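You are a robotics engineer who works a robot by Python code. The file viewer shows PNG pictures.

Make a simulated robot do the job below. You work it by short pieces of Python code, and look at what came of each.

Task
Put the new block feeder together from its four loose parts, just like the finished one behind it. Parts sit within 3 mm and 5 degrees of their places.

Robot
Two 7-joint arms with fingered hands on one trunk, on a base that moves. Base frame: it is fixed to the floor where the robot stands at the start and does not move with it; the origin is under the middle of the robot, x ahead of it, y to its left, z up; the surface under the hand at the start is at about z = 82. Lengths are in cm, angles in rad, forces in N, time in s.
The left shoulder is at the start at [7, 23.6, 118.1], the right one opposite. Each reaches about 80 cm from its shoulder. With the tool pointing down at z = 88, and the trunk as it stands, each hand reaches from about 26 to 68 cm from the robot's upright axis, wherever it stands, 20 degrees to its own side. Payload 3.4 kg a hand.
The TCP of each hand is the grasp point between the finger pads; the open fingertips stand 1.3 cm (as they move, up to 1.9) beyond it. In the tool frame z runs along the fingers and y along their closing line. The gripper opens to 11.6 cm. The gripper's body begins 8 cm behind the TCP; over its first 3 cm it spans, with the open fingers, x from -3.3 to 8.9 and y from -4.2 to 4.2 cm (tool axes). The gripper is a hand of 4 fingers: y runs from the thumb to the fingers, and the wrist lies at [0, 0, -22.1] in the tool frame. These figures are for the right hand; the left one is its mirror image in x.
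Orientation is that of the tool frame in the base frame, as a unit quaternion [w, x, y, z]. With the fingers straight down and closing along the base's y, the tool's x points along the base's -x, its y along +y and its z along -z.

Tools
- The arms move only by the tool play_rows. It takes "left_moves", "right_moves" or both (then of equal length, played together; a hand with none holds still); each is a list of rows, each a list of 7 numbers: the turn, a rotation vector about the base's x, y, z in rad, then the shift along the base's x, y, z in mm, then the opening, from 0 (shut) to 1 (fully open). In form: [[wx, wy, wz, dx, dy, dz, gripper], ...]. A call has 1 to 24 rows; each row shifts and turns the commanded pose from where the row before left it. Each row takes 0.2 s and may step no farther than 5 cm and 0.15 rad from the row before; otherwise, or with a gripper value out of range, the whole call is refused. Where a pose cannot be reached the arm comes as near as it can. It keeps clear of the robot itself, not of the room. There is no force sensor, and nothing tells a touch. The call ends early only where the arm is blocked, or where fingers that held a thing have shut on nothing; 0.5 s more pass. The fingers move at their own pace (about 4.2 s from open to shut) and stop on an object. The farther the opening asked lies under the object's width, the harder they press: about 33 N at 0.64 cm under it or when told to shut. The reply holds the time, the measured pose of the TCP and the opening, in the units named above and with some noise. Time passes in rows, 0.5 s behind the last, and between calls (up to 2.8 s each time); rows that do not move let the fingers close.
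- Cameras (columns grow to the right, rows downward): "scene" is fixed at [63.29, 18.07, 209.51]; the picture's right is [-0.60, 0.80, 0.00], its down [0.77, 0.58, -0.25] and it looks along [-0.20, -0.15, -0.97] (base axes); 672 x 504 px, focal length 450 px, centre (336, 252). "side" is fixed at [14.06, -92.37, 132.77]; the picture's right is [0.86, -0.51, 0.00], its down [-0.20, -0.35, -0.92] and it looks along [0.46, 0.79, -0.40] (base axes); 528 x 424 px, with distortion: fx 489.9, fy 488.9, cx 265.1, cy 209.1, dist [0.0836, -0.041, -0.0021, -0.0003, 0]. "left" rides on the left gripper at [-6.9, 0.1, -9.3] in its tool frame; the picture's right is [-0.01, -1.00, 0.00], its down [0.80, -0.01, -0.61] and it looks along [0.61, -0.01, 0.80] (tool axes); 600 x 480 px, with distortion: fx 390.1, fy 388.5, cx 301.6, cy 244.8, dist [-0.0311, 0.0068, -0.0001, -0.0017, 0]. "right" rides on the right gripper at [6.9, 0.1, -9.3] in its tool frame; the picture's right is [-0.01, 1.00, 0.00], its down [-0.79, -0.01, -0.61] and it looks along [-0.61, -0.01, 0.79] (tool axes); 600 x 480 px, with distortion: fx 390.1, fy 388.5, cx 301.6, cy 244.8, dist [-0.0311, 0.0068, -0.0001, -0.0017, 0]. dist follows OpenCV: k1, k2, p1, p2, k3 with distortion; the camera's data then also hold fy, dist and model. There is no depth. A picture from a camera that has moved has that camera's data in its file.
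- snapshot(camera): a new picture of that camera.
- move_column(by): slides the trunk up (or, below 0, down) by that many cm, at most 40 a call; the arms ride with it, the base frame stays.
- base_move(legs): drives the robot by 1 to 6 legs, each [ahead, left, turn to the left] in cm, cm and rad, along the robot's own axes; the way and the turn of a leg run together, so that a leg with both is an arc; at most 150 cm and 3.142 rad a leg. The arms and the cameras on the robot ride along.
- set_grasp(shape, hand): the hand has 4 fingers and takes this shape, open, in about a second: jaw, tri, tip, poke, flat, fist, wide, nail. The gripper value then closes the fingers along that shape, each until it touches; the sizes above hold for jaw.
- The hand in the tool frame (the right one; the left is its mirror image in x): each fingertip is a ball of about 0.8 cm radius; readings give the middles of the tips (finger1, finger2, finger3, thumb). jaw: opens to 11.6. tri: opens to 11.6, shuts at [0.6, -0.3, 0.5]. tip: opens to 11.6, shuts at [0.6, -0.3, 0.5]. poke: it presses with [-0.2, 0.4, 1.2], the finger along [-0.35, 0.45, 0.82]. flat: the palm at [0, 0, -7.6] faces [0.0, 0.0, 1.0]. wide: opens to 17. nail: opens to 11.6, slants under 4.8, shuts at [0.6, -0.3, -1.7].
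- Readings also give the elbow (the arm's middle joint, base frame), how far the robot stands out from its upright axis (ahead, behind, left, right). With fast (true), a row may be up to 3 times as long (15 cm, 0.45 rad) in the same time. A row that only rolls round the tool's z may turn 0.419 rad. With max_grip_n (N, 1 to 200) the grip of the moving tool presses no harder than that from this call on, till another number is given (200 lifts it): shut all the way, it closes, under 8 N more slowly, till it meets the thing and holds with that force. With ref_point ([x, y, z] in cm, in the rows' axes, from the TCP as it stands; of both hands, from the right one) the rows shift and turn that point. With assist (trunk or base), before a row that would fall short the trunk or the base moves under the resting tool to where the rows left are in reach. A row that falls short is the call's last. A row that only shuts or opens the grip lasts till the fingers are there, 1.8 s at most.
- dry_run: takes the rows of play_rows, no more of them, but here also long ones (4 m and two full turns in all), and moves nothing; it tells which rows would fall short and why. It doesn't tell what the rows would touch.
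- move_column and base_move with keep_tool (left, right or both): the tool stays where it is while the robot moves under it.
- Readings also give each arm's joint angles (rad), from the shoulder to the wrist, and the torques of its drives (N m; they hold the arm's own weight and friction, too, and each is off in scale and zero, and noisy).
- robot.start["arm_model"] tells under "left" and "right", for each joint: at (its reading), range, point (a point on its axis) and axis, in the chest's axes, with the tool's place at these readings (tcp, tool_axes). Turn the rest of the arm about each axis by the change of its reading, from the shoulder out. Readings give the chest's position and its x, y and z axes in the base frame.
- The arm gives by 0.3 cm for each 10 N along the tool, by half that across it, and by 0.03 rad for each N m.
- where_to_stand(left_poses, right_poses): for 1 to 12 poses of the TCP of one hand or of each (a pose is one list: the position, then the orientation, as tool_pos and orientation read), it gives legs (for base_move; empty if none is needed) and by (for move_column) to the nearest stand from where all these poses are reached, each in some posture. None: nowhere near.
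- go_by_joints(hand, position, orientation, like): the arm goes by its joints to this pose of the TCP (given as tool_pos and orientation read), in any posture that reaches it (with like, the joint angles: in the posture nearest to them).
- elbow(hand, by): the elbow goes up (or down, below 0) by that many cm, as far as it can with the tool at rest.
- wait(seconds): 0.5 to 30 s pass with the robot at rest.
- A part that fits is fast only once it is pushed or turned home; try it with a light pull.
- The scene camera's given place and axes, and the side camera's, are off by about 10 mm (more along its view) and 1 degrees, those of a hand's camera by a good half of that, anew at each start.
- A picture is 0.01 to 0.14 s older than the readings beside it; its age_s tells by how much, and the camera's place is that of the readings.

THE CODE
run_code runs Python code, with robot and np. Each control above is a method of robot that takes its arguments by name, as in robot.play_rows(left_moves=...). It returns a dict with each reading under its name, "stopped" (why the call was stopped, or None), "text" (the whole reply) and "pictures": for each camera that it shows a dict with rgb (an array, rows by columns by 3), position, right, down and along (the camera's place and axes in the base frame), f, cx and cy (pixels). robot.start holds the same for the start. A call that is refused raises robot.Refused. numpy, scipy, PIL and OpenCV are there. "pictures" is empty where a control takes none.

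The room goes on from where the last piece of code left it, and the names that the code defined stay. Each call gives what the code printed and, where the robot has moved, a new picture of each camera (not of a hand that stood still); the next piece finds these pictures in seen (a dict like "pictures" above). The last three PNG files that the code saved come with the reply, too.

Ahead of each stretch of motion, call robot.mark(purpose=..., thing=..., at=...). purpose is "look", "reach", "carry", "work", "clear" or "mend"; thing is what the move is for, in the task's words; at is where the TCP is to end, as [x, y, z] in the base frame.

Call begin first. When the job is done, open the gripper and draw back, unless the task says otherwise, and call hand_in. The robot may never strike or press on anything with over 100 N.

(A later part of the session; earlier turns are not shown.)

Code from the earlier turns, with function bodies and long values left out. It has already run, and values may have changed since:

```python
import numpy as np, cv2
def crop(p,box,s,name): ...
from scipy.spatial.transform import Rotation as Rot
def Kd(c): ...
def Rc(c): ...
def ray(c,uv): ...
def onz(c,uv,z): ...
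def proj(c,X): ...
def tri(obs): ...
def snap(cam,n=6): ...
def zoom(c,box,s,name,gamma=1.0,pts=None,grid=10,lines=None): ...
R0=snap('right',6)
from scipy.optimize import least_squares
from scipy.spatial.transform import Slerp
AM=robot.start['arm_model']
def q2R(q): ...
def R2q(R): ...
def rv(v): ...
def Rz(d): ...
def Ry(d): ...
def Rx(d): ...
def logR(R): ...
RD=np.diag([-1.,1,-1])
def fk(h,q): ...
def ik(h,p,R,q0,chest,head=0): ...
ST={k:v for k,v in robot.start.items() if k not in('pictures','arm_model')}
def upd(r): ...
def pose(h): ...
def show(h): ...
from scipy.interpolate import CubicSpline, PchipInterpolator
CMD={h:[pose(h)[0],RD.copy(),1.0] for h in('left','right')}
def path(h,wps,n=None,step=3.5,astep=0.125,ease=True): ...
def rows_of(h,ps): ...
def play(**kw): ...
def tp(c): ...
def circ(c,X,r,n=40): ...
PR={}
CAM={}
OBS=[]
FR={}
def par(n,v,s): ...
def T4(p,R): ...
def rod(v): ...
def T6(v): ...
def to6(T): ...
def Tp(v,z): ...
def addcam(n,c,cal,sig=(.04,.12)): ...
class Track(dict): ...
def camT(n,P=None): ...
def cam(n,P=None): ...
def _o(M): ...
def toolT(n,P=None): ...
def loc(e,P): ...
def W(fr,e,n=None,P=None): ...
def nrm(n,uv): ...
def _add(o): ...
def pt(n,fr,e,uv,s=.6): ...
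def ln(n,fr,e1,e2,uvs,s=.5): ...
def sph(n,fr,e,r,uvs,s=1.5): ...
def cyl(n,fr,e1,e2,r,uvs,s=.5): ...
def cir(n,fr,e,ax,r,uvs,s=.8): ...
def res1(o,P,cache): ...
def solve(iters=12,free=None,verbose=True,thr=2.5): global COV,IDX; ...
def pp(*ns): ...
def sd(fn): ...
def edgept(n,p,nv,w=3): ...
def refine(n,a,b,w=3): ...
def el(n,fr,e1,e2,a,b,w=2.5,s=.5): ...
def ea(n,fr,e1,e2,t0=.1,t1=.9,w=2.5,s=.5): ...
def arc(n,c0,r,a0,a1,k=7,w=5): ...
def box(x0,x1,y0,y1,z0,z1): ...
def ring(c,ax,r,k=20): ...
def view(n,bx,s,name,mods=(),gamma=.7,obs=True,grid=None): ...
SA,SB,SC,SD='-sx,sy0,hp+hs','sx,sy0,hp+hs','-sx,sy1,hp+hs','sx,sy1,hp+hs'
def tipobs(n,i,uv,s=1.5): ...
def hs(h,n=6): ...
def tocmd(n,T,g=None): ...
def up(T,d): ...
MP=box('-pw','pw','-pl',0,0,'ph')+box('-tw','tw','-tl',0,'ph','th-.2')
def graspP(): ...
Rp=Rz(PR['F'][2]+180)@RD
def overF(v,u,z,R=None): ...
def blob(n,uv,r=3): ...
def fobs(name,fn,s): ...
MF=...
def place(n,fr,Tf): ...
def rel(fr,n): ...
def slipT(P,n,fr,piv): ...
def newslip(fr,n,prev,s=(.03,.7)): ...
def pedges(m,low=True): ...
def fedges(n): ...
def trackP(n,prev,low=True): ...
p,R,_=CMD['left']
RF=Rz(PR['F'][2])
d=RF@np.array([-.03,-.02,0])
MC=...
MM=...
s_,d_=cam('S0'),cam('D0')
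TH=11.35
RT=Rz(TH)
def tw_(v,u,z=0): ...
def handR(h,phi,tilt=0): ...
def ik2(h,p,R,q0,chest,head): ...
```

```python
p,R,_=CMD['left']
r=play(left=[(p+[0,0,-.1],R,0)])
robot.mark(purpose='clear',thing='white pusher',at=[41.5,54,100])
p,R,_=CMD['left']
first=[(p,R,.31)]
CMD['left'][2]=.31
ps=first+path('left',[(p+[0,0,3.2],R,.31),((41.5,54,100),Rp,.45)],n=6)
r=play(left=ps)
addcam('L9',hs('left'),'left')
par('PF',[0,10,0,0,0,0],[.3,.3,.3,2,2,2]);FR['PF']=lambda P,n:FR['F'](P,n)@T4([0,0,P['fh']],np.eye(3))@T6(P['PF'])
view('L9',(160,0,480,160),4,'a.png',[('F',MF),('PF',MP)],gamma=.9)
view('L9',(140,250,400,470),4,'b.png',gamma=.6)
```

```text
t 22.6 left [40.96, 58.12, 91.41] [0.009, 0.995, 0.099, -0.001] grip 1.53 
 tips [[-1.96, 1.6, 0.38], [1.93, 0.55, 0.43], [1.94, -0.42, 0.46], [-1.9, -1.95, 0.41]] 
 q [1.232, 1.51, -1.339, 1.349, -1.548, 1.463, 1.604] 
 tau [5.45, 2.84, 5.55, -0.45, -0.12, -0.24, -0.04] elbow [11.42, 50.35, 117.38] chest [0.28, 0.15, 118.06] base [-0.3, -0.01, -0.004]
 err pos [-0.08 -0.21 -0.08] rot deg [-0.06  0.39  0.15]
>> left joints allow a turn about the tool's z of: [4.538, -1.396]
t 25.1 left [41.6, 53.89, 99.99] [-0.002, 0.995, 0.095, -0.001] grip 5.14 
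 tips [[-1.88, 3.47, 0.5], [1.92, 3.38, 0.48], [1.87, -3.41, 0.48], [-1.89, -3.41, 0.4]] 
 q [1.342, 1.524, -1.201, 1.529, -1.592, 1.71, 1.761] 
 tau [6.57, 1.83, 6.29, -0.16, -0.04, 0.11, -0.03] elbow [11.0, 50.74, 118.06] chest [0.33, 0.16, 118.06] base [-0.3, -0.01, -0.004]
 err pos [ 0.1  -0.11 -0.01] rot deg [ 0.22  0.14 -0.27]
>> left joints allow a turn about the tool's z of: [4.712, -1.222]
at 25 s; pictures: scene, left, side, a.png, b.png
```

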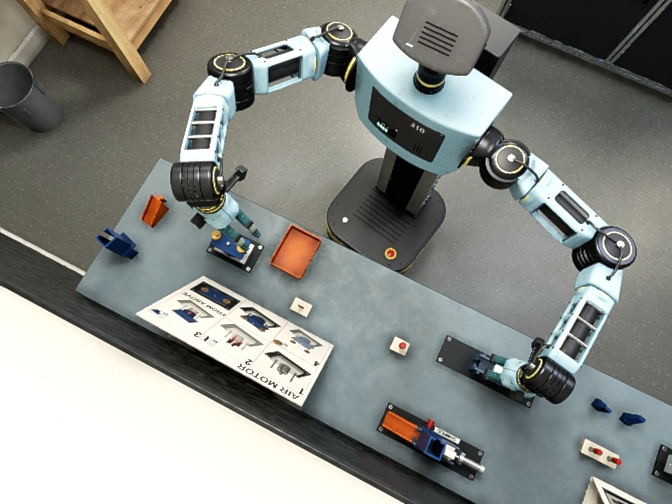

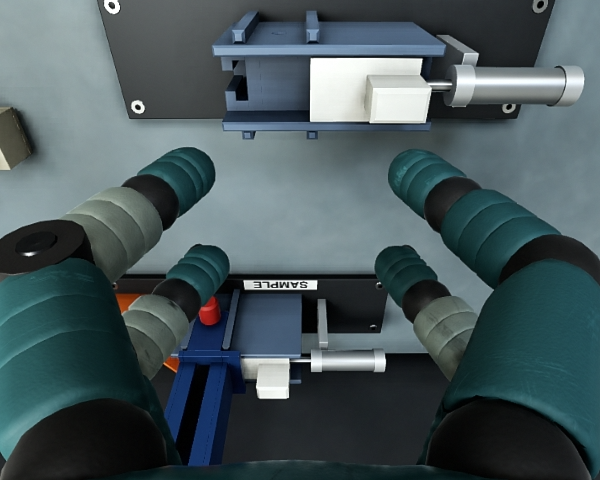

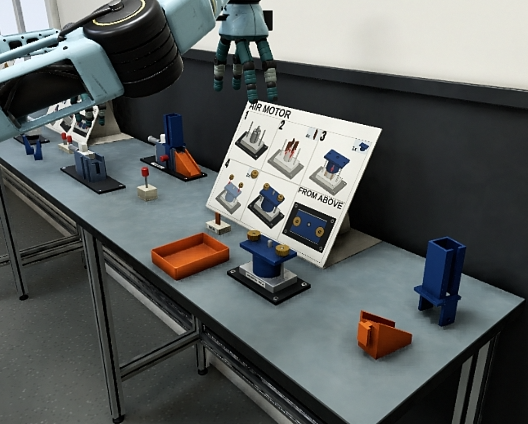

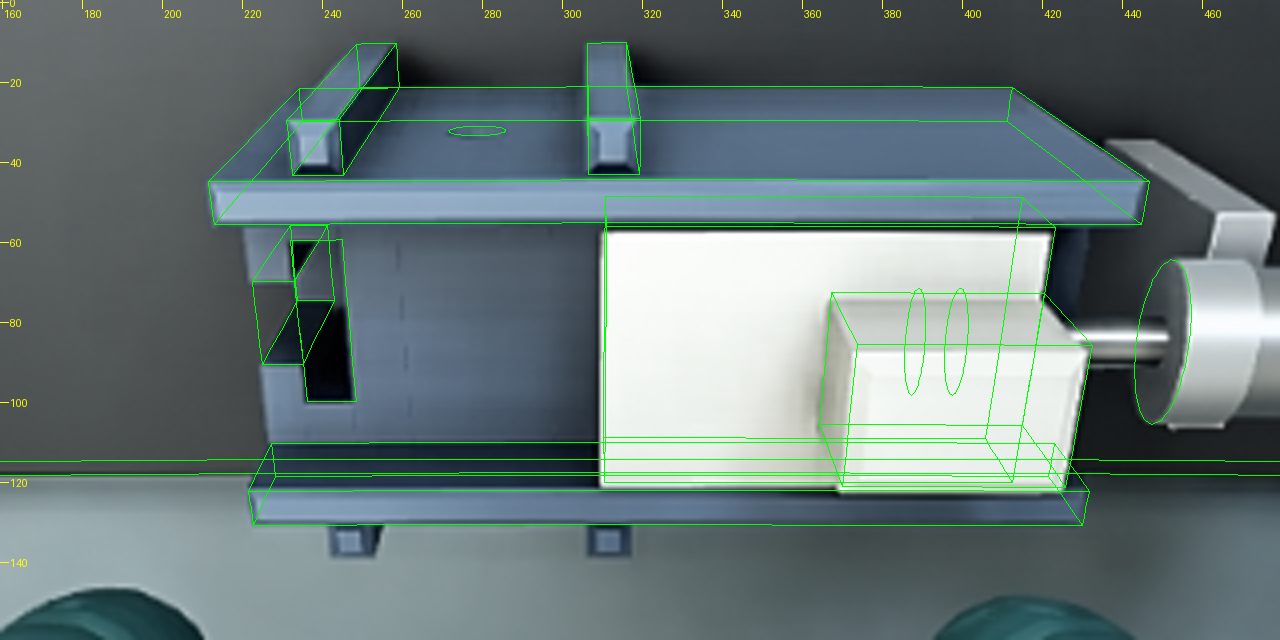

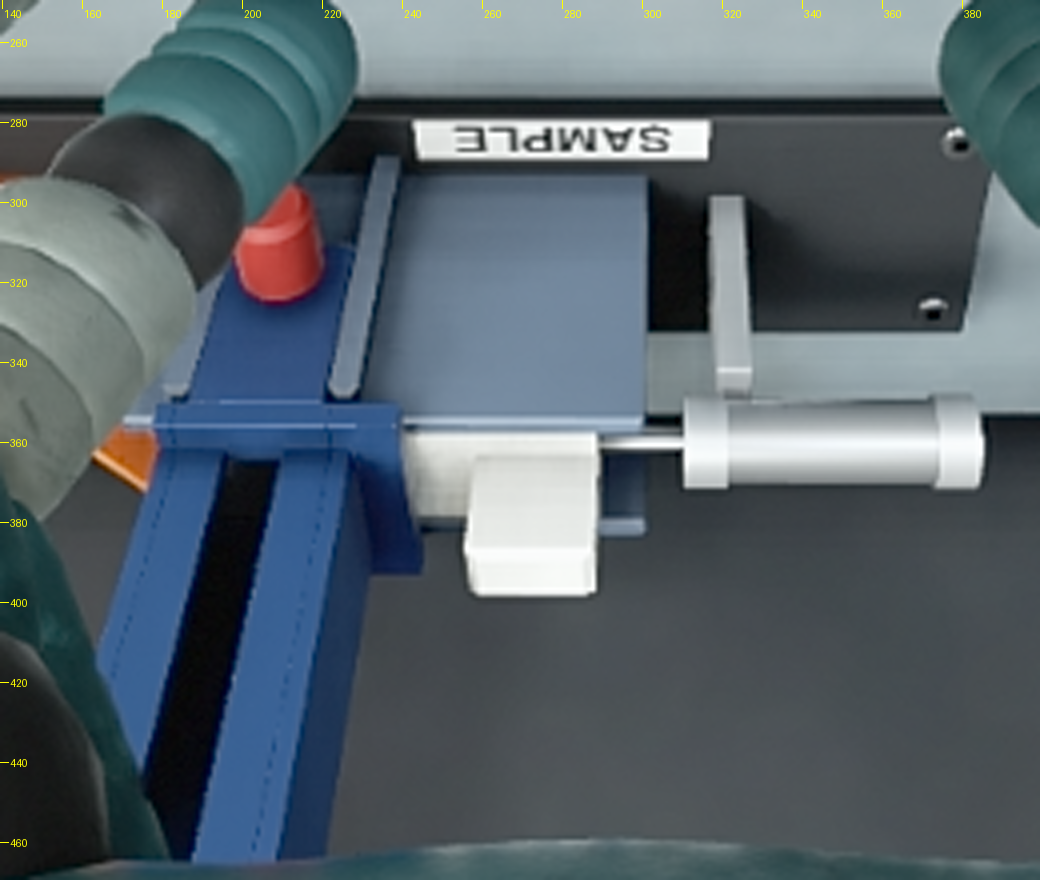

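```python
n='L9'
for e in(SA,SB,SC,SD):
    uv=proj(cam(n),W('F',e))[0]
    if uv[1]>6: pt(n,'F',e,blob(n,uv,3),.5)
ea(n,'F','-bw,bl,hp','-bw,bl,bh');ea(n,'F','-bw,0,hp','-bw,bl,hp',.5,.95);ea(n,'F','bw,0,bh-.1','bw,bl,bh-.1',.5,.95);ea(n,'F','px,py0,hp','px,0,hp',.05,.8);ea(n,'G','-px,bl,0','-px,py1,0',-.3,.7)
ea(n,'F','-bw,0,bh-.1','-bw,bl,bh-.1',w=1.2);ea(n,'F','-sw,s2,fh','sw,s2,fh',.55,.95,w=1.5);ea(n,'F','sw,s1,fh','sw,s2,fh',.2,.8,w=1.5)
ea(n,'F','rx,r0,rh-.15','rx,r1,rh-.15',.2,.8);ea(n,'F','rx,r2,rh-.15','rx,r3,rh-.15',.2,.8)
ea(n,'G','-bw,bl,hp','-bw,bl,bh');ea(n,'G','px,bl,hp','px,py1,hp',.4,.9);ea(n,'G','-bx,b0,hp','-bx,b0,bz');ea(n,'G','-px,py1,hp','px,py1,hp',.4,.9);ea(n,'G','-bw,0,hp','-bw,bl,hp',.55,.95);ea(n,'G','-bw,0,bh-.1','-bw,bl,bh-.1',.6,.95,w=1.5)
for a,b,t0,t1 in [('-pw,-pl,ph','-pw,0,ph',.1,.9),('-pw,-pl,ph','pw,-pl,ph',.1,.9),('pw,-pl,ph','pw,0,ph',.05,.5),('-pw,0,ph','pw,0,ph',.03,.22),('-tw,0,th-.2','tw,0,th-.2',.3,.9),('-tw,0,ph','-tw,0,th',.1,.6),('tw,-tl,th-.2','tw,0,th-.2',.1,.9)]: ea(n,'PF',a,b,t0,t1)
solve();pp('PF pu')
par('fy0',2.0,.2);par('mo',0,.15);par('gm',2.99,.03)
OBS[:]=[o for o in OBS if o['e']!=('-fx,-fy,mf',)];pt('D0','M0','-fx,-fy0,mf',(461,295.8),.8)
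FR['GM']=lambda P,n:FR['G'](P,n)@T4([0,(P['r1']+P['r2'])/2,P['bh']-P['ml']],np.eye(3))
MM=box('-mt','mt','-mu','mu','mf','mh')+box('-fx','fx','-fy0','fy','ml','mf')+box('-lx1','-lx0','-ly','ly',0,'ml')+box('lx0','lx1','-ly','ly',0,'ml')+ring('-lx1,0,mz',0,'.38')
view('L9',(165,280,265,400),9,'a.png',gamma=.55,obs=False)
view('L9',(140,280,280,470),6,'b.png',[('GM',MM)],gamma=.55,obs=False)
```

```text
cost 270.1 n 880 it 2
  big L6 F ('-bw,0,hp', '-bw,0,bh') [ 0.3 -1.4]
  big L8 F ('bw,0,bh-.1', 'bw,bl,bh-.1') [1.4 0.2]
  big D0 M0 ('-fx,-fy,mf',) [ 2.4 -0.1]
  big L9 G ('-bw,0,hp', '-bw,bl,hp') [-2.3 -2.2]
PF [ 0.03   9.971  0.126 -0.056 -0.053 -0.03 ] +- [0.043 0.043 0.106 0.679 0.629 0.325]
pu 10.014 +- [0.035]
at 25 s; pictures: a.png, b.png
```

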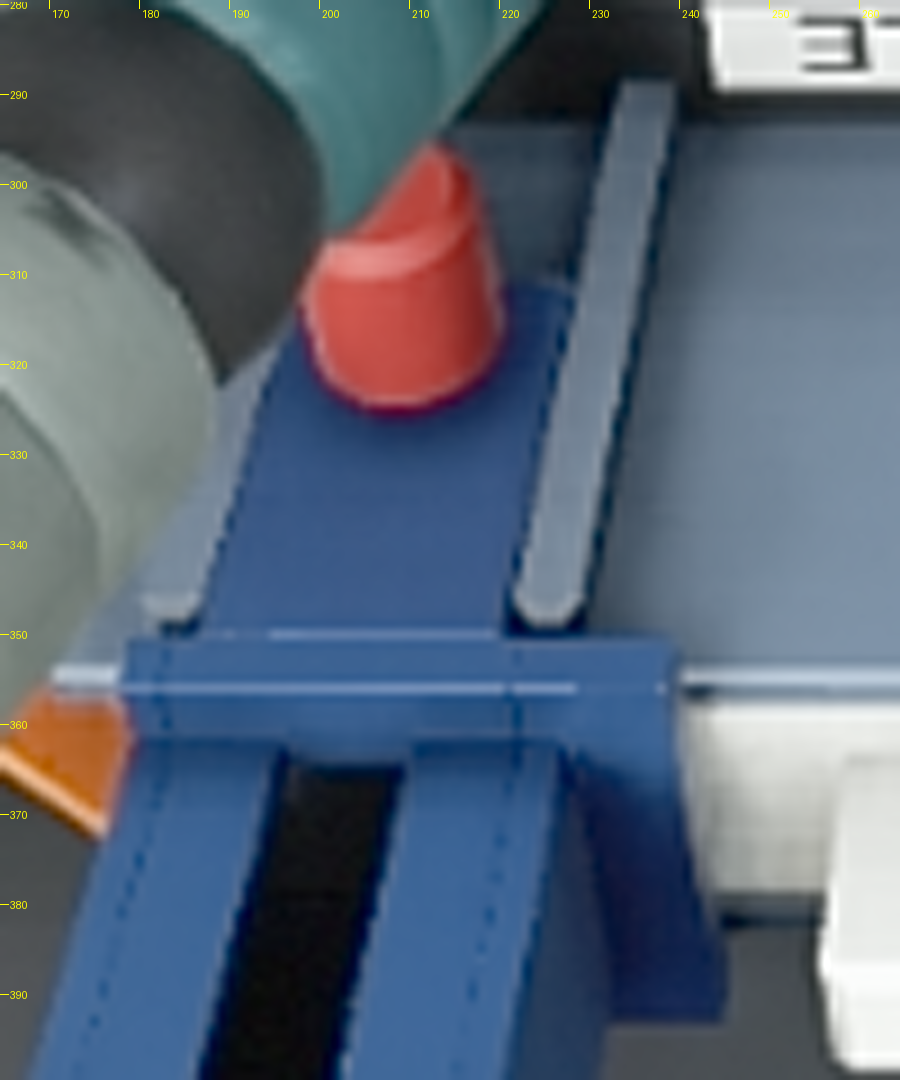

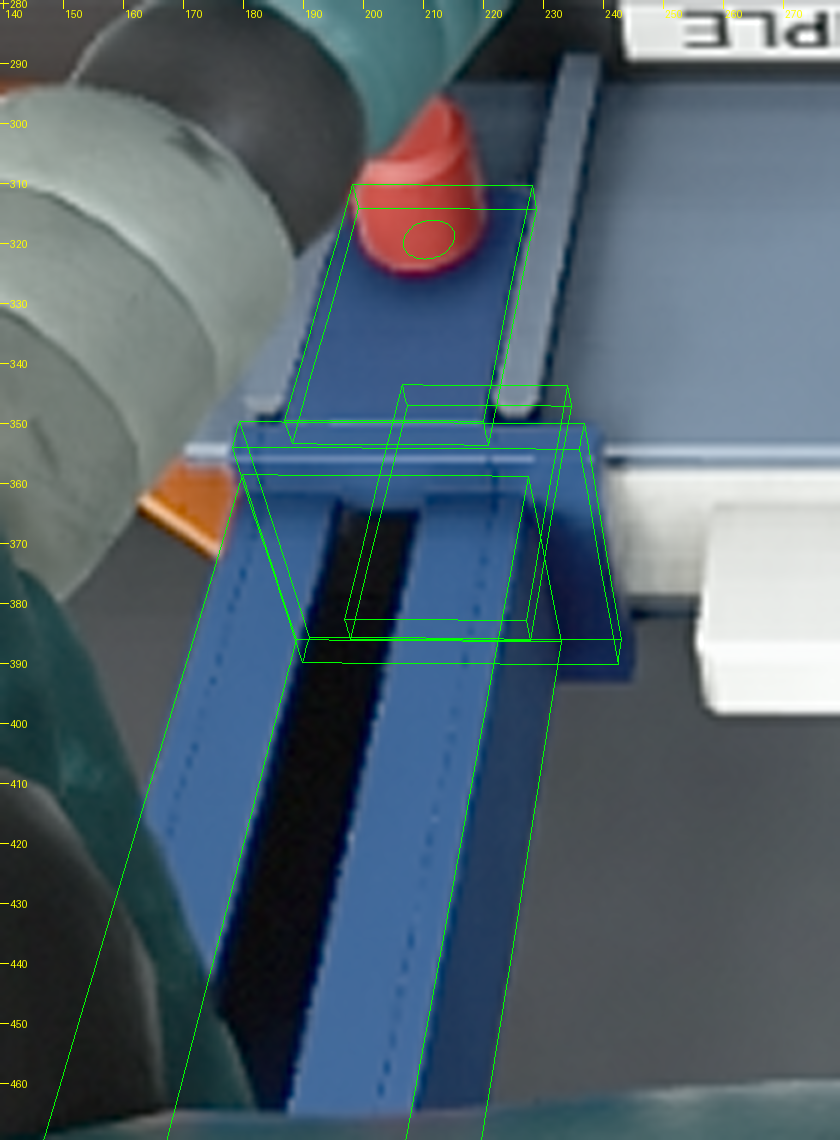

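```python
n='L9'
OBS[:]=[o for o in OBS if not(o['n']==n and o['fr']=='G' and o['e']==('-bw,0,hp','-bw,bl,hp'))]
for e,uv in [('-fx,-fy0,ml',(178.7,350.4)),('-fx,fy,ml',(239.7,350.4)),('-fx,-fy0,mf',(177.3,356)),('-fx,fy,mf',(238.9,356)),('fx,fy,mf',(244.8,393.1)),('-lx1,ly,0',(228.3,310.8)),('-mt,ms,mf',(210,362)),('-mt,-ms,mf',(195.2,362))]: pt(n,'GM',e,uv,.6)
el(n,'GM','-mt,mu,mf','-mt,mu,mh',(226,366),(208,458));el(n,'GM','mt,mu,mf','mt,mu,mh',(231.5,397),(220.5,458));el(n,'GM','-mt,-mu,mf','-mt,-mu,mh',(178.5,364),(165,410))
for e,uv in [('-mt,-mu,mh',(430,434.2)),('mt,-mu,mh',(422.6,452.7)),('mt,mu,mh',(439.5,461.8))]: pt('S0','GM',e,uv,.8)
for k,v,s in [('nr',1,.1),('nl',2.5,.3),('ns',.3,.05),('gn',-2.75,.3)]: par(k,v,s)
cir(n,'G','gn,hy,hz','1,0,0','nr',[(208,324.4),(214,323),(218.5,319.5),(202,322.3)],.7)
cyl(n,'G','-5,hy,hz','-3,hy,hz','nr',[(198.4,314),(219.5,309),(218,303)],.6)
cir(n,'G','gn-nl+.2,hy,hz','1,0,0','nr',[(206,310.4),(212,308.7)],.7);cir(n,'G','gn-nl,hy,hz','1,0,0','nr-.2',[(207,306.5),(212,304.5),(214.5,300)],.7)
fobs('holes',lambda P:[P['bh']-P['ml']+P['mz']-P['hz'],P['hy']-(P['r1']+P['r2'])/2],.02)
par('N0',[0,0],[.05,.05]);FR['N0']=lambda P,n:FR['K'](P,n)@T4([P['N0'][0],P['N0'][1],P['nh']-P['nl']],np.eye(3))
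OBS[:]=[o for o in OBS if not(o['e']==('0,0,nh',) and o['n']=='L1')]
cir('L1','N0','0,0,nl','0,0,1','nr-.2',[(105.6,163),(115,155),(132.6,170),(122,178.2),(127,159.8)],.7)
cir('L1','N0','0,0,nl-.2','0,0,1','nr',[(115,150),(103.5,161),(137,167),(129,154.5)],.7)
cir('L1','N0','0,0,0','0,0,1','nr',[(128,136.8),(140,141.3),(147.3,152)],.7)
cyl('L1','N0','0,0,0','0,0,-3','ns',[(140,133.7),(149,138.2)],.6)
solve();pp('M0 mt mu mh fx fy fy0 ml mf lx1 ly mz ms hz hy gn nr nl ns nh kh N0')
robot.mark(purpose='reach',thing='orange chute of the block feeder',at=W('C0','0,-3,3.2').round(1).tolist())
r=play(left=path('left',[((42,14,103),handR('left',170.3),.7)],step=4.2))
```

```text
cost 255.1 n 932 it 3
  big L6 F ('-bw,0,hp', '-bw,0,bh') [ 0.3 -1.3]
  big L8 F ('bw,0,bh-.1', 'bw,bl,bh-.1') [1.4 0.3]
M0 [ 75.023 -45.85   85.778] +- [0.192 0.261 0.772]
mt 2.012 +- [0.037]
mu 1.991 +- [0.017]
mh 13.884 +- [0.1]
fx 2.698 +- [0.037]
fy 3.001 +- [0.032]
fy0 2.016 +- [0.038]
ml 4.4 +- [0.068]
mf 5.03 +- [0.068]
lx1 2.663 +- [0.055]
ly 1.384 +- [0.04]
mz 1.07 +- [0.087]
ms 0.611 +- [0.036]
hz 4.677 +- [0.086]
hy 2.993 +- [0.023]
gn -3.092 +- [0.094]
nr 0.911 +- [0.013]
nl 1.997 +- [0.046]
ns 0.288 +- [0.025]
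nh 8.503 +- [0.086]
kh 2.869 +- [0.064]
N0 [-0.008 -0.   ] +- [0.035 0.037]
t 28.8 left [42.06, 13.9, 102.91] [0.002, 0.996, -0.084, -0.003] grip 8.14 
 tips [[-1.88, 4.82, 0.45], [2.01, 4.79, 0.51], [1.93, -4.93, 0.49], [-1.87, -4.79, 0.51]] 
 q [1.538, 0.763, -1.311, 1.97, -1.497, 1.796, 2.615] 
 tau [10.08, 0.09, 6.05, -0.11, -0.05, 0.02, -0.01] elbow [28.66, 40.28, 118.06] chest [0.4, -0.0, 118.06] base [-0.3, -0.01, -0.004]
 err pos [ 0.06 -0.1  -0.09] rot deg [-0.2   0.36  0.06]
>> left joints allow a turn about the tool's z of: [5.585, -0.349]
at 29 s; pictures: scene, left, side
```

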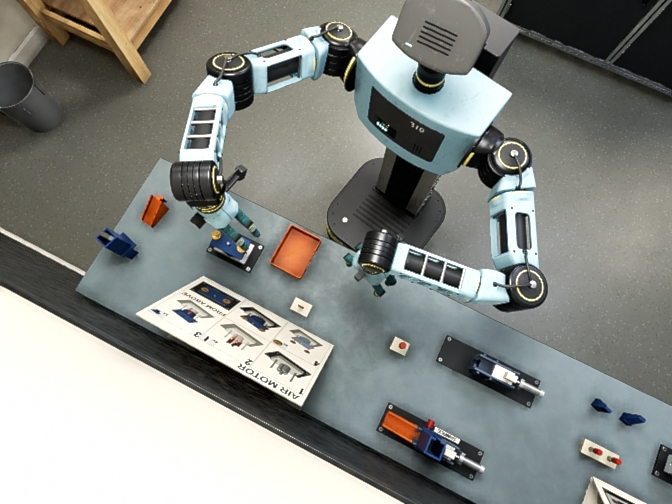

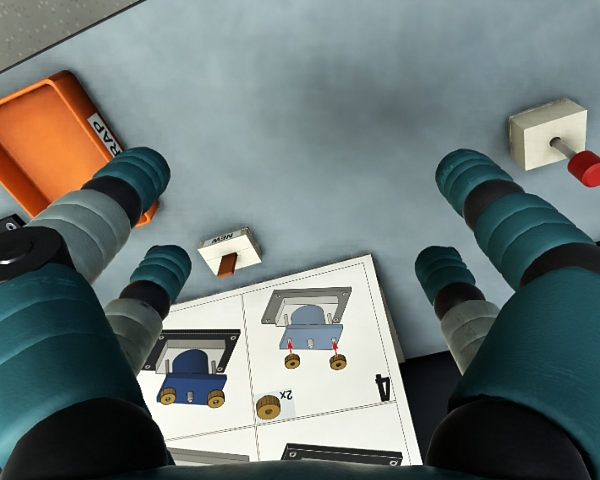

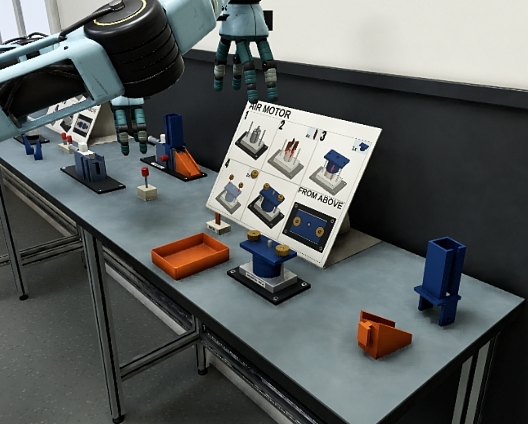

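```python
addcam('L10',hs('left'),'left');addcam('S10',snap('scene',10),'scene');addcam('D10',snap('side',8),'side')
def drive_to(x,y,hd):
    b=ST['robot x, y, heading'];th=np.radians(hd)-b[2]
    d=rv([0,0,-(b[2]+th/2)])@np.array([x-b[0],y-b[1],0])/np.sinc(th/2/np.pi)
    print('leg',d[:2],th)
    r=upd(robot.base_move(legs=[[float(d[0]),float(d[1]),float(th)]]))
    b2=ST['robot x, y, heading'];Rb=rv([0,0,b2[2]-b[2]])
    for h in CMD:
        CMD[h][0]=Rb@(CMD[h][0]-[b[0],b[1],0])+[b2[0],b2[1],0];CMD[h][1]=Rb@CMD[h][1]
        p,R=pose(h);print(h,'err pos',(p-CMD[h][0]).round(2),'rot deg',np.degrees(logR(R@CMD[h][1].T)).round(2))
    print(r['text'])
s=tw_(5,-64);drive_to(s[0],s[1],TH)
addcam('L11',hs('left'),'left');addcam('R11',hs('right'),'right')
view('L11',(0,0,600,480),2,'a.png',[('C0',MC),('M0',MM)]);view('R11',(0,0,600,480),2,'b.png',[('C0',MC),('M0',MM)])
```

```text
leg [ 11.75  -63.296] 0.2020948701013564
left err pos [ 0.15 -0.31 -0.14] rot deg [-0.35  0.11 -0.33]
right err pos [ 0.08 -0.53 -0.01] rot deg [-0.13  0.1  -0.38]
time_s: 32.5
left_tool_pos: [56.62, -39.64, 102.86]
left_orientation: [0.003, 1.0, 0.016, -0.001]
left_grip_width: 8.14
left_shape: tip
left_fingertips: [[-1.88, 4.82, 0.45], [2.01, 4.79, 0.51], [1.93, -4.93, 0.49], [-1.87, -4.79, 0.51]]
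left_joint angles: [1.539, 0.764, -1.311, 1.97, -1.497, 1.796, 2.616]
left_joint torques: [10.29, -0.68, 5.88, -0.54, -0.06, -0.07, -0.01]
left_elbow: [38.28, -16.21, 118.23]
right_tool_pos: [74.99, -66.39, 117.89]
right_orientation: [-0.001, -0.1, 0.995, -0.001]
right_grip_width: 11.6
right_shape: jaw
right_fingertips: [[1.87, 6.56, 0.52], [-1.93, 6.59, 0.44], [-1.92, -6.59, 0.53], [1.95, -6.64, 0.53]]
right_joint angles: [1.887, 0.401, -1.344, 1.061, -1.477, 2.012, 2.286]
right_joint torques: [15.75, -0.93, 3.77, 1.62, -0.19, 0.22, -0.1]
right_elbow: [55.68, -86.49, 126.81]
trunk travel left (down, up): [-68.8, 25.2]
robot x, y, heading: [17.95, -61.73, 0.203]
stands out: [59.7, 26.3, 47.4, 38.7]
chest position: [18.44, -61.55, 118.14]
chest axes: [[0.9797, 0.2004, -0.003], [-0.2004, 0.9797, -0.0015], [0.0027, 0.0021, 1.0]]
at 33 s; pictures: scene, right, left, side, a.png, b.png
```

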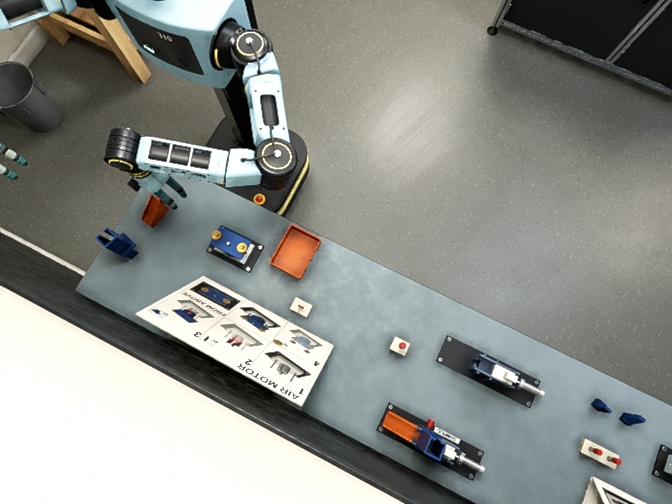

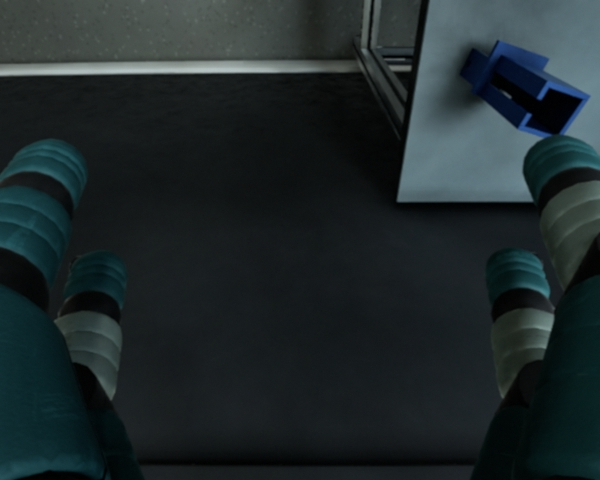

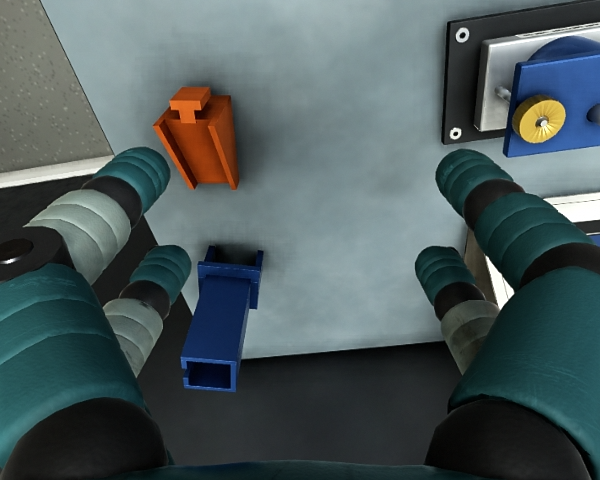

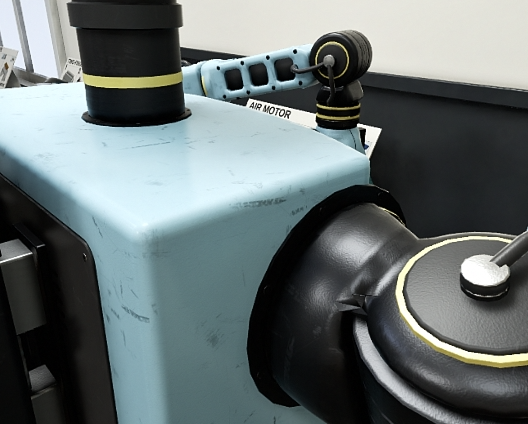

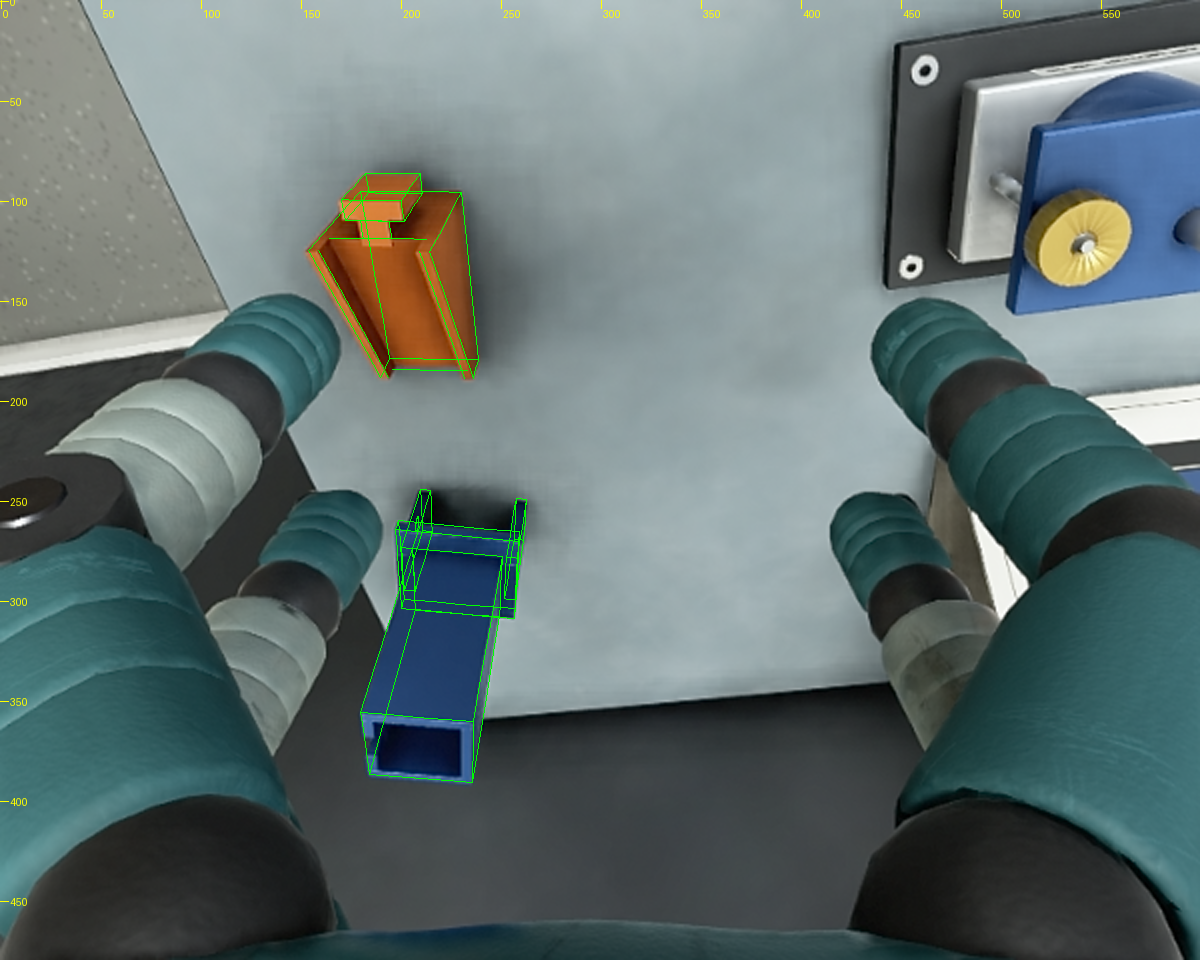

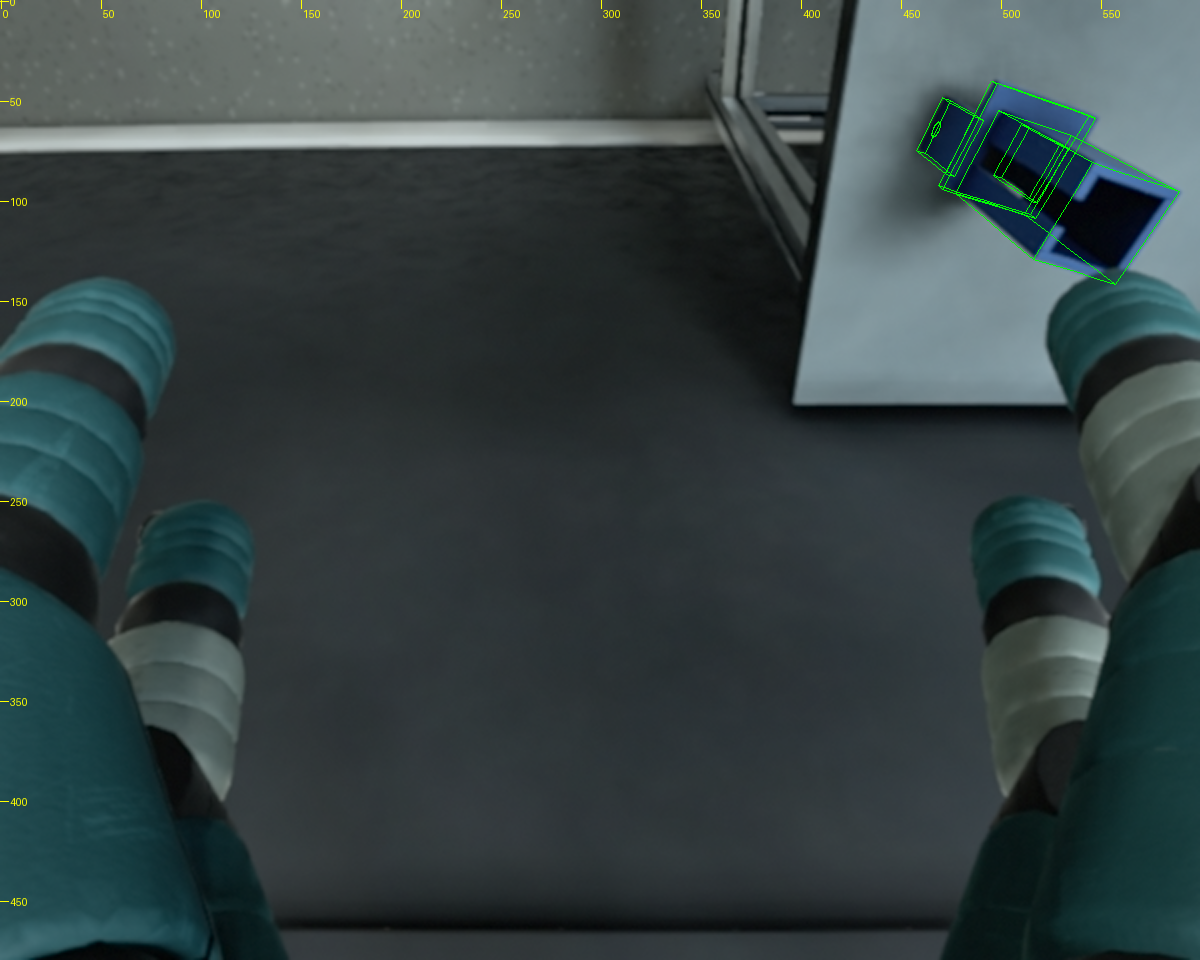

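```python
view('L11',(145,78,250,198),9,'a.png',gamma=.8);view('L11',(170,235,280,400),7,'b.png',gamma=.5);view('R11',(450,30,600,150),8,'c.png',gamma=.5)
```

```text
at 33 s; pictures: a.png, b.png, c.png
```

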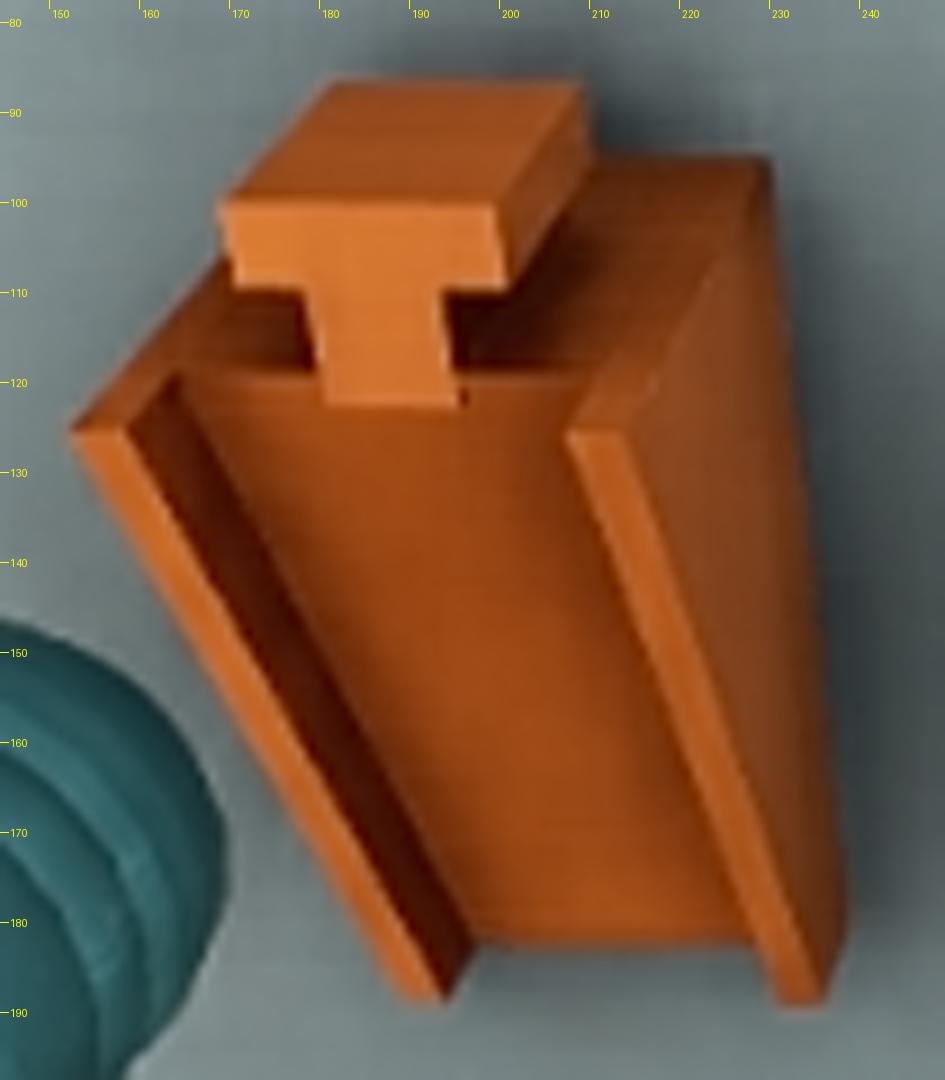

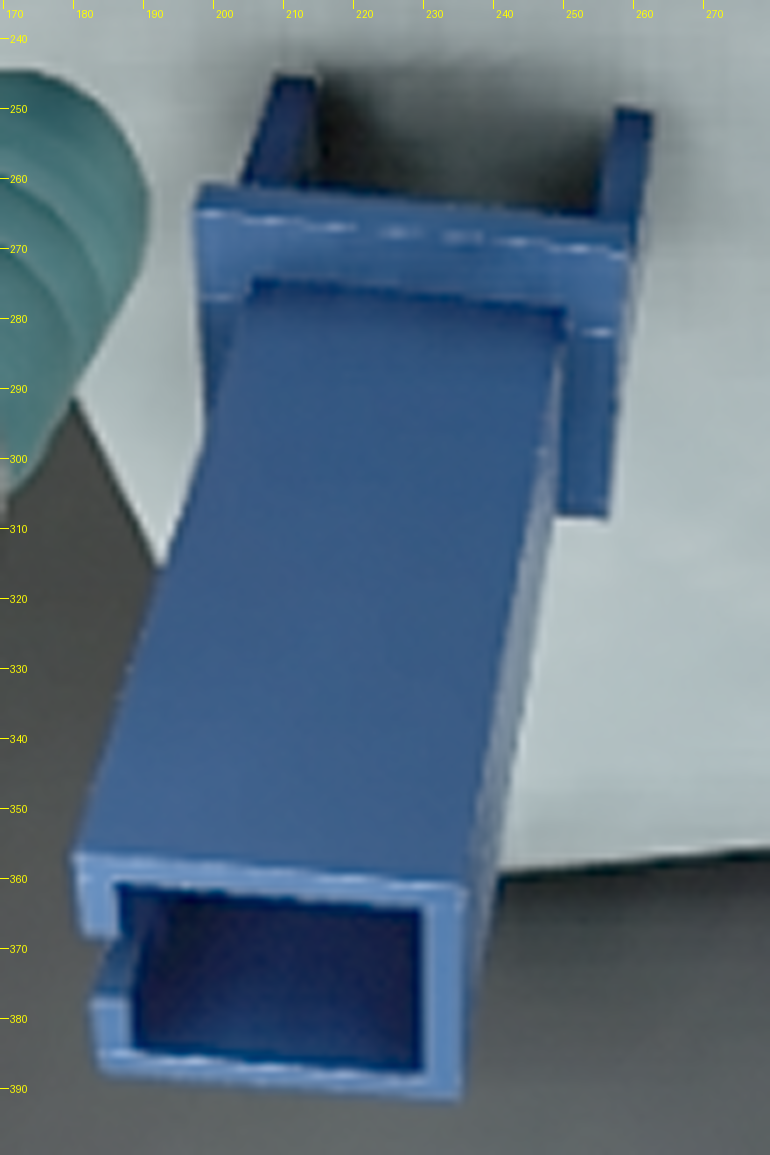

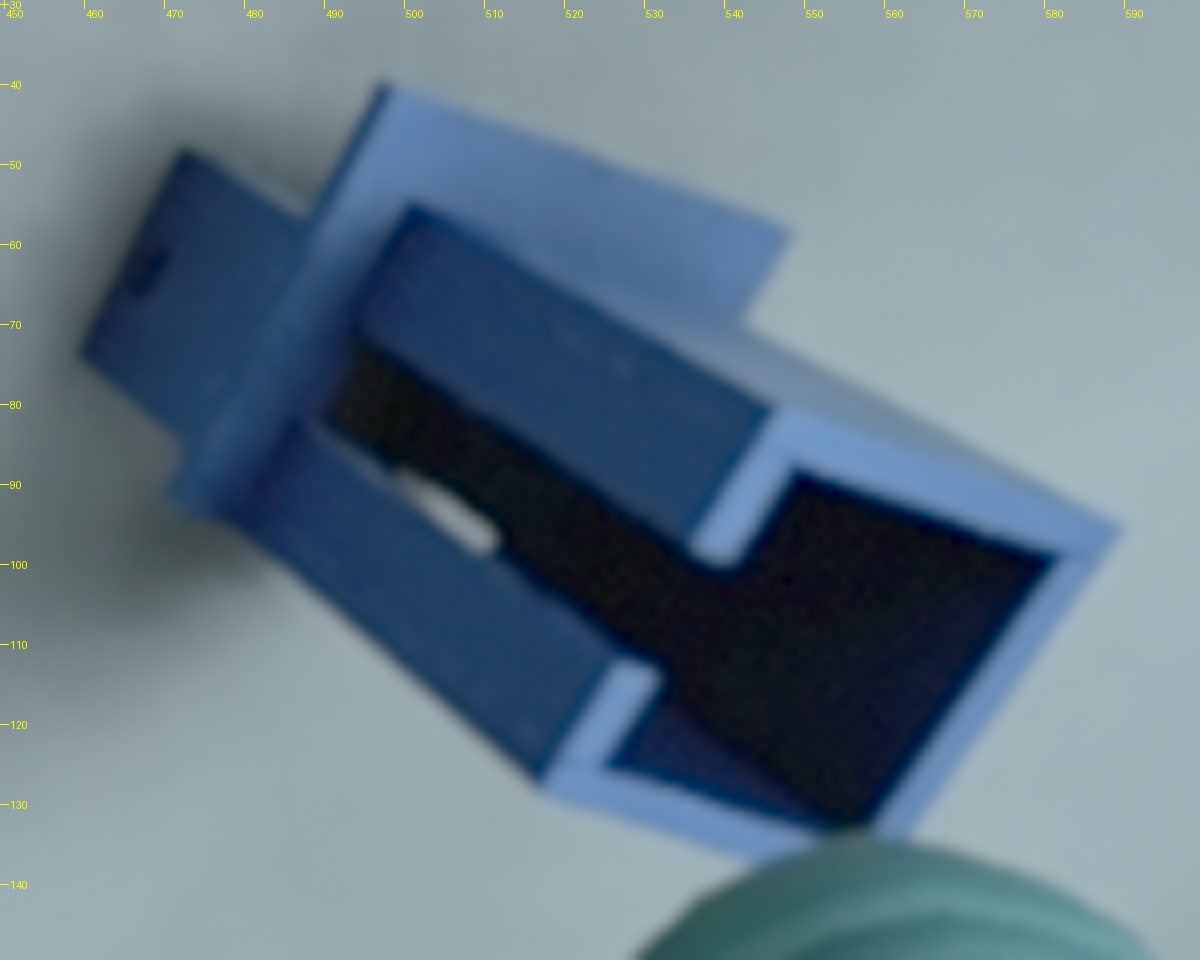

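```python
n='L11';par('t0',-.2,.2);par('cr0',5.2,.3)
for e,uv in [('-tq,t2,ct',(168.4,99.8)),('tq,t2,ct',(199.4,100)),('-tq,t1,ct',(170.5,109.5)),('tq,t1,ct',(201,109.7)),('-tn,t1,ct',(178.2,109.5)),('tn,t1,ct',(193.6,109.6)),('-tn,t0,ct',(180.4,122.6)),('tn,t0,ct',(195.6,122.7)),('-tq,t2,tb',(181.2,86.4)),('tq,t2,tb',(209.3,86.4)),('cx,0,0',(230.3,95)),('-cx,0,cb',(152,125.2)),('-cwi,0,cb',(158.4,125.2)),('cwi,0,cb',(207.3,125.4)),('cx,0,cb',(213.7,125.4)),('-cx,-cl,cf',(189,188.8)),('-cwi,-cl,cf',(194.2,188.9)),('cwi,-cl,cf',(231,189.4)),('cx,-cl,cf',(236.2,189.4)),('cx,-cl,0',(238.7,180)),('-cwi,0,cr0',(164,118.7)),('-cwi,-cl,cg',(197.6,182.5))]: pt(n,'C0',e,uv,.6)
for e,uv in [('-lx1,ly,0',(208.8,245)),('-lx0,ly,0',(214.6,245.5)),('lx0,ly,0',(257.3,249.7)),('lx1,ly,0',(263,250.3)),('-fx,fy,ml',(198,260.5)),('-fx,fy,mf',(197.1,264.7)),('fx,fy,mf',(259.4,270.7)),('fx,-fy0,mf',(256.5,308.7)),('-mt,mu,mf',(205.4,274.4)),('mt,mu,mf',(250.5,278.7)),('-mt,mu,mh',(179.7,356.2)),('mt,mu,mh',(236,361.2)),('-mt,-mu,mh',(183.5,387.9)),('mt,-mu,mh',(235.6,392)),('-mi,mi,mh',(185.8,360.4)),('mi,mi,mh',(230,364.2)),('mi,-mi,mh',(230.1,387.7)),('-mi,-mi,mh',(188.2,384.2))]: pt(n,'M0',e,uv,.6)
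for e,uv in [('-lx1,ly,0',(472,47.6)),('-lx1,-ly,0',(459,73.7)),('-lx1,0,mz',(467.8,63.5)),('fx,fy,mf',(549,58.4)),('-fx,fy,mf',(499,39.8)),('-mt,mu,mf',(500.7,54.6)),('-mt,mu,mh',(547,80.5)),('mt,mu,mh',(590.6,95.5)),('-mt,-mu,mh',(516.7,128.6)),('-mi,mi,mh',(549,87.9)),('mi,mi,mh',(582.6,99)),('-mi,-mi,mh',(524.6,125.3)),('-mt,ms,mh',(535.4,98.4)),('-mt,-ms,mh',(527,111.3))]: pt('R11','M0',e,uv,.7)
solve();pp('cal_right zt C0 M0 cl cx cb cf ct tq tn t1 t2 tb mt mu mh mi fx fy ml mf lx0 lx1 ly mz')
TILT=48
def graspC(): 
    R=handR('left',PR['C0'][2]+90);return T4(W('C0','0,-3.1,2.1')-R@[0,0,.47],R)
def graspM():
    R=handR('right',PR['M0'][2],TILT);return T4(W('M0','0,0,10.6')-R@[0,0,.47],R)
def back(T,d): return T@T4([0,0,-d],np.eye(3))
Tc,Tm=graspC(),graspM();print(Tc,Tm)
def sm(t): t=np.clip(t,0,1);return t*t*(3-2*t)
for h,n in(('left','L11'),('right','R11')):
    CMD[h][0],CMD[h][1]=pose(h);CAM[n]['cmd']=[CMD[h][0].copy(),CMD[h][1].copy(),CMD[h][2]]
# right: first sink while rolling about the tool axis, then swing in
p0,R0r,_=CMD['right'];pe,Re,_=tocmd('R11',back(Tm,7.5))
w=np.r_[.3,.7,np.ones(8),.8,.55];roll=np.cumsum(w)/w.sum()*np.radians(218)
N2=9;w2=np.r_[np.ones(N2-2),.75,.35];t2=np.cumsum(w2)/w2.sum()
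Rs=[R0r@rv([0,0,-a]) for a in roll];Rs+=list(Slerp([0,1],Rot.from_matrix([Rs[-1],Re]))(np.minimum(t2,1)).as_matrix())
N=len(Rs);pm=np.array([74.5,-63.5,104.5]);sp=CubicSpline([0,12,N],[p0,pm,pe],bc_type='clamped')
psR=[(sp(i+1),Rs[i],1-.42*sm((i+1)/N)) for i in range(N)]
psL=path('left',[tocmd('L11',up(Tc,6.5),.58)],n=12);psL+=[psL[-1]]*(N-12)
print(robot.dry_run(left_moves=rows_of('left',psL),right_moves=rows_of('right',psR))['text'])
print(np.array([p[0] for p in psR]).round(1))
```

```text
cost 281.6 n 1040 it 2
  big L6 F ('-bw,0,hp', '-bw,0,bh') [ 0.3 -1.3]
  big L8 F ('bw,0,bh-.1', 'bw,bl,bh-.1') [1.4 0.3]
cal_right [-0.17  -0.03   0.682 -0.537  0.13   0.143] +- [0.058 0.065 0.081 0.171 0.189 0.142]
zt 82.057 +- [0.099]
C0 [ 58.65  -47.257  91.753] +- [0.078 0.089 0.219]
M0 [ 75.039 -45.897  85.327] +- [0.089 0.097 0.259]
cl 7.392 +- [0.042]
cx 2.008 +- [0.018]
cb 6.436 +- [0.07]
cf 1.679 +- [0.064]
ct 5.27 +- [0.075]
tq 1.008 +- [0.016]
tn 0.511 +- [0.02]
t1 0.63 +- [0.029]
t2 1.267 +- [0.029]
tb 2.181 +- [0.098]
mt 2.022 +- [0.015]
mu 1.991 +- [0.013]
mh 13.861 +- [0.044]
mi 1.581 +- [0.015]
fx 2.734 +- [0.021]
fy 3.01 +- [0.023]
ml 4.379 +- [0.048]
mf 5.001 +- [0.043]
lx0 2.148 +- [0.039]
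lx1 2.703 +- [0.03]
ly 1.373 +- [0.027]
mz 1.032 +- [0.075]
[[  1.      0.031   0.     61.749]
 [  0.031  -1.      0.    -47.162]
 [  0.      0.     -1.     84.627]
 [  0.      0.      0.      1.   ]] [[  0.055   0.997   0.061  75.011]
 [  0.667  -0.081   0.741 -46.245]
 [  0.743  -0.     -0.669  92.972]
 [  0.      0.      0.      1.   ]]
every row is in reach
left fingertips at the last pose, as now bent (base frame): [[60.1, -52.4, 90.7], [63.9, -52.3, 90.7], [63.6, -42.6, 90.7], [59.8, -42.8, 90.7]]
right fingertips at the last pose, as now bent (base frame): [[81.2, -50.9, 99.1], [80.9, -53.5, 96.3], [67.8, -52.4, 96.3], [68.0, -49.8, 99.1]]
[[ 75.  -66.4 117.7]
 [ 75.  -66.5 117.3]
 [ 74.9 -66.6 116.5]
 [ 74.9 -66.8 115.6]
 [ 74.8 -66.8 114.5]
 [ 74.8 -66.8 113.2]
 [ 74.7 -66.7 111.8]
 [ 74.7 -66.5 110.3]
 [ 74.6 -66.1 108.8]
 [ 74.6 -65.5 107.3]
 [ 74.5 -64.6 105.9]
 [ 74.5 -63.5 104.5]
 [ 74.5 -62.1 103.2]
 [ 74.5 -60.5 102.1]
 [ 74.5 -58.8 101. ]
 [ 74.5 -57.1 100.2]
 [ 74.5 -55.5  99.4]
 [ 74.6 -54.   98.8]
 [ 74.6 -52.9  98.4]
 [ 74.6 -52.1  98.1]
 [ 74.6 -51.9  98. ]]
at 33 s; pictures: scene, side
```

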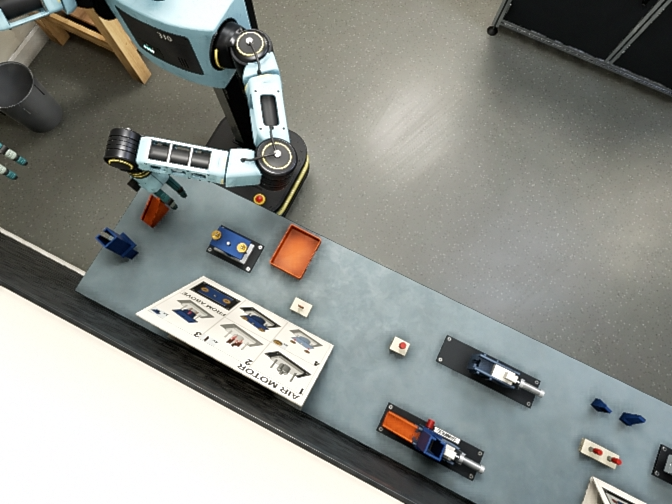

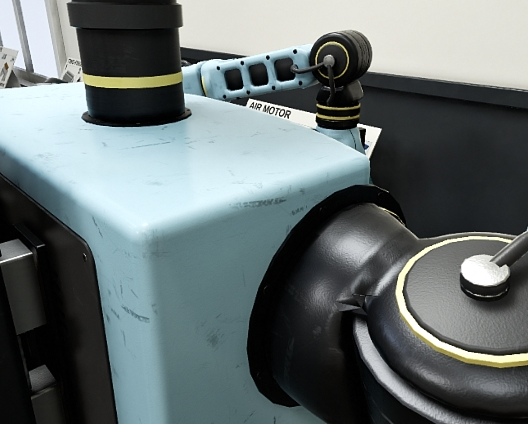

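```python
view('S10',(160,150,430,310),4,'a.png',gamma=.7);view('D10',(80,0,300,170),5,'b.png',gamma=.6)
print(proj(cam('S10'),[R0['position'],CAM['L10']['position']]),proj(cam('D10'),[R0['position'],CAM['L10']['position']]))
print(tri([(cam('S10'),(198,220)),(cam('D10'),(268,20))]))
```

```text
[[237.174 179.922]
 [393.524 244.597]] [[204.736  31.717]
 [ 91.821 101.169]]
(array([ 58.965, -16.041, 128.596]), [array([-1.7,  0.5]), array([-1.9,  0.4])])
at 33 s; pictures: a.png, b.png
```

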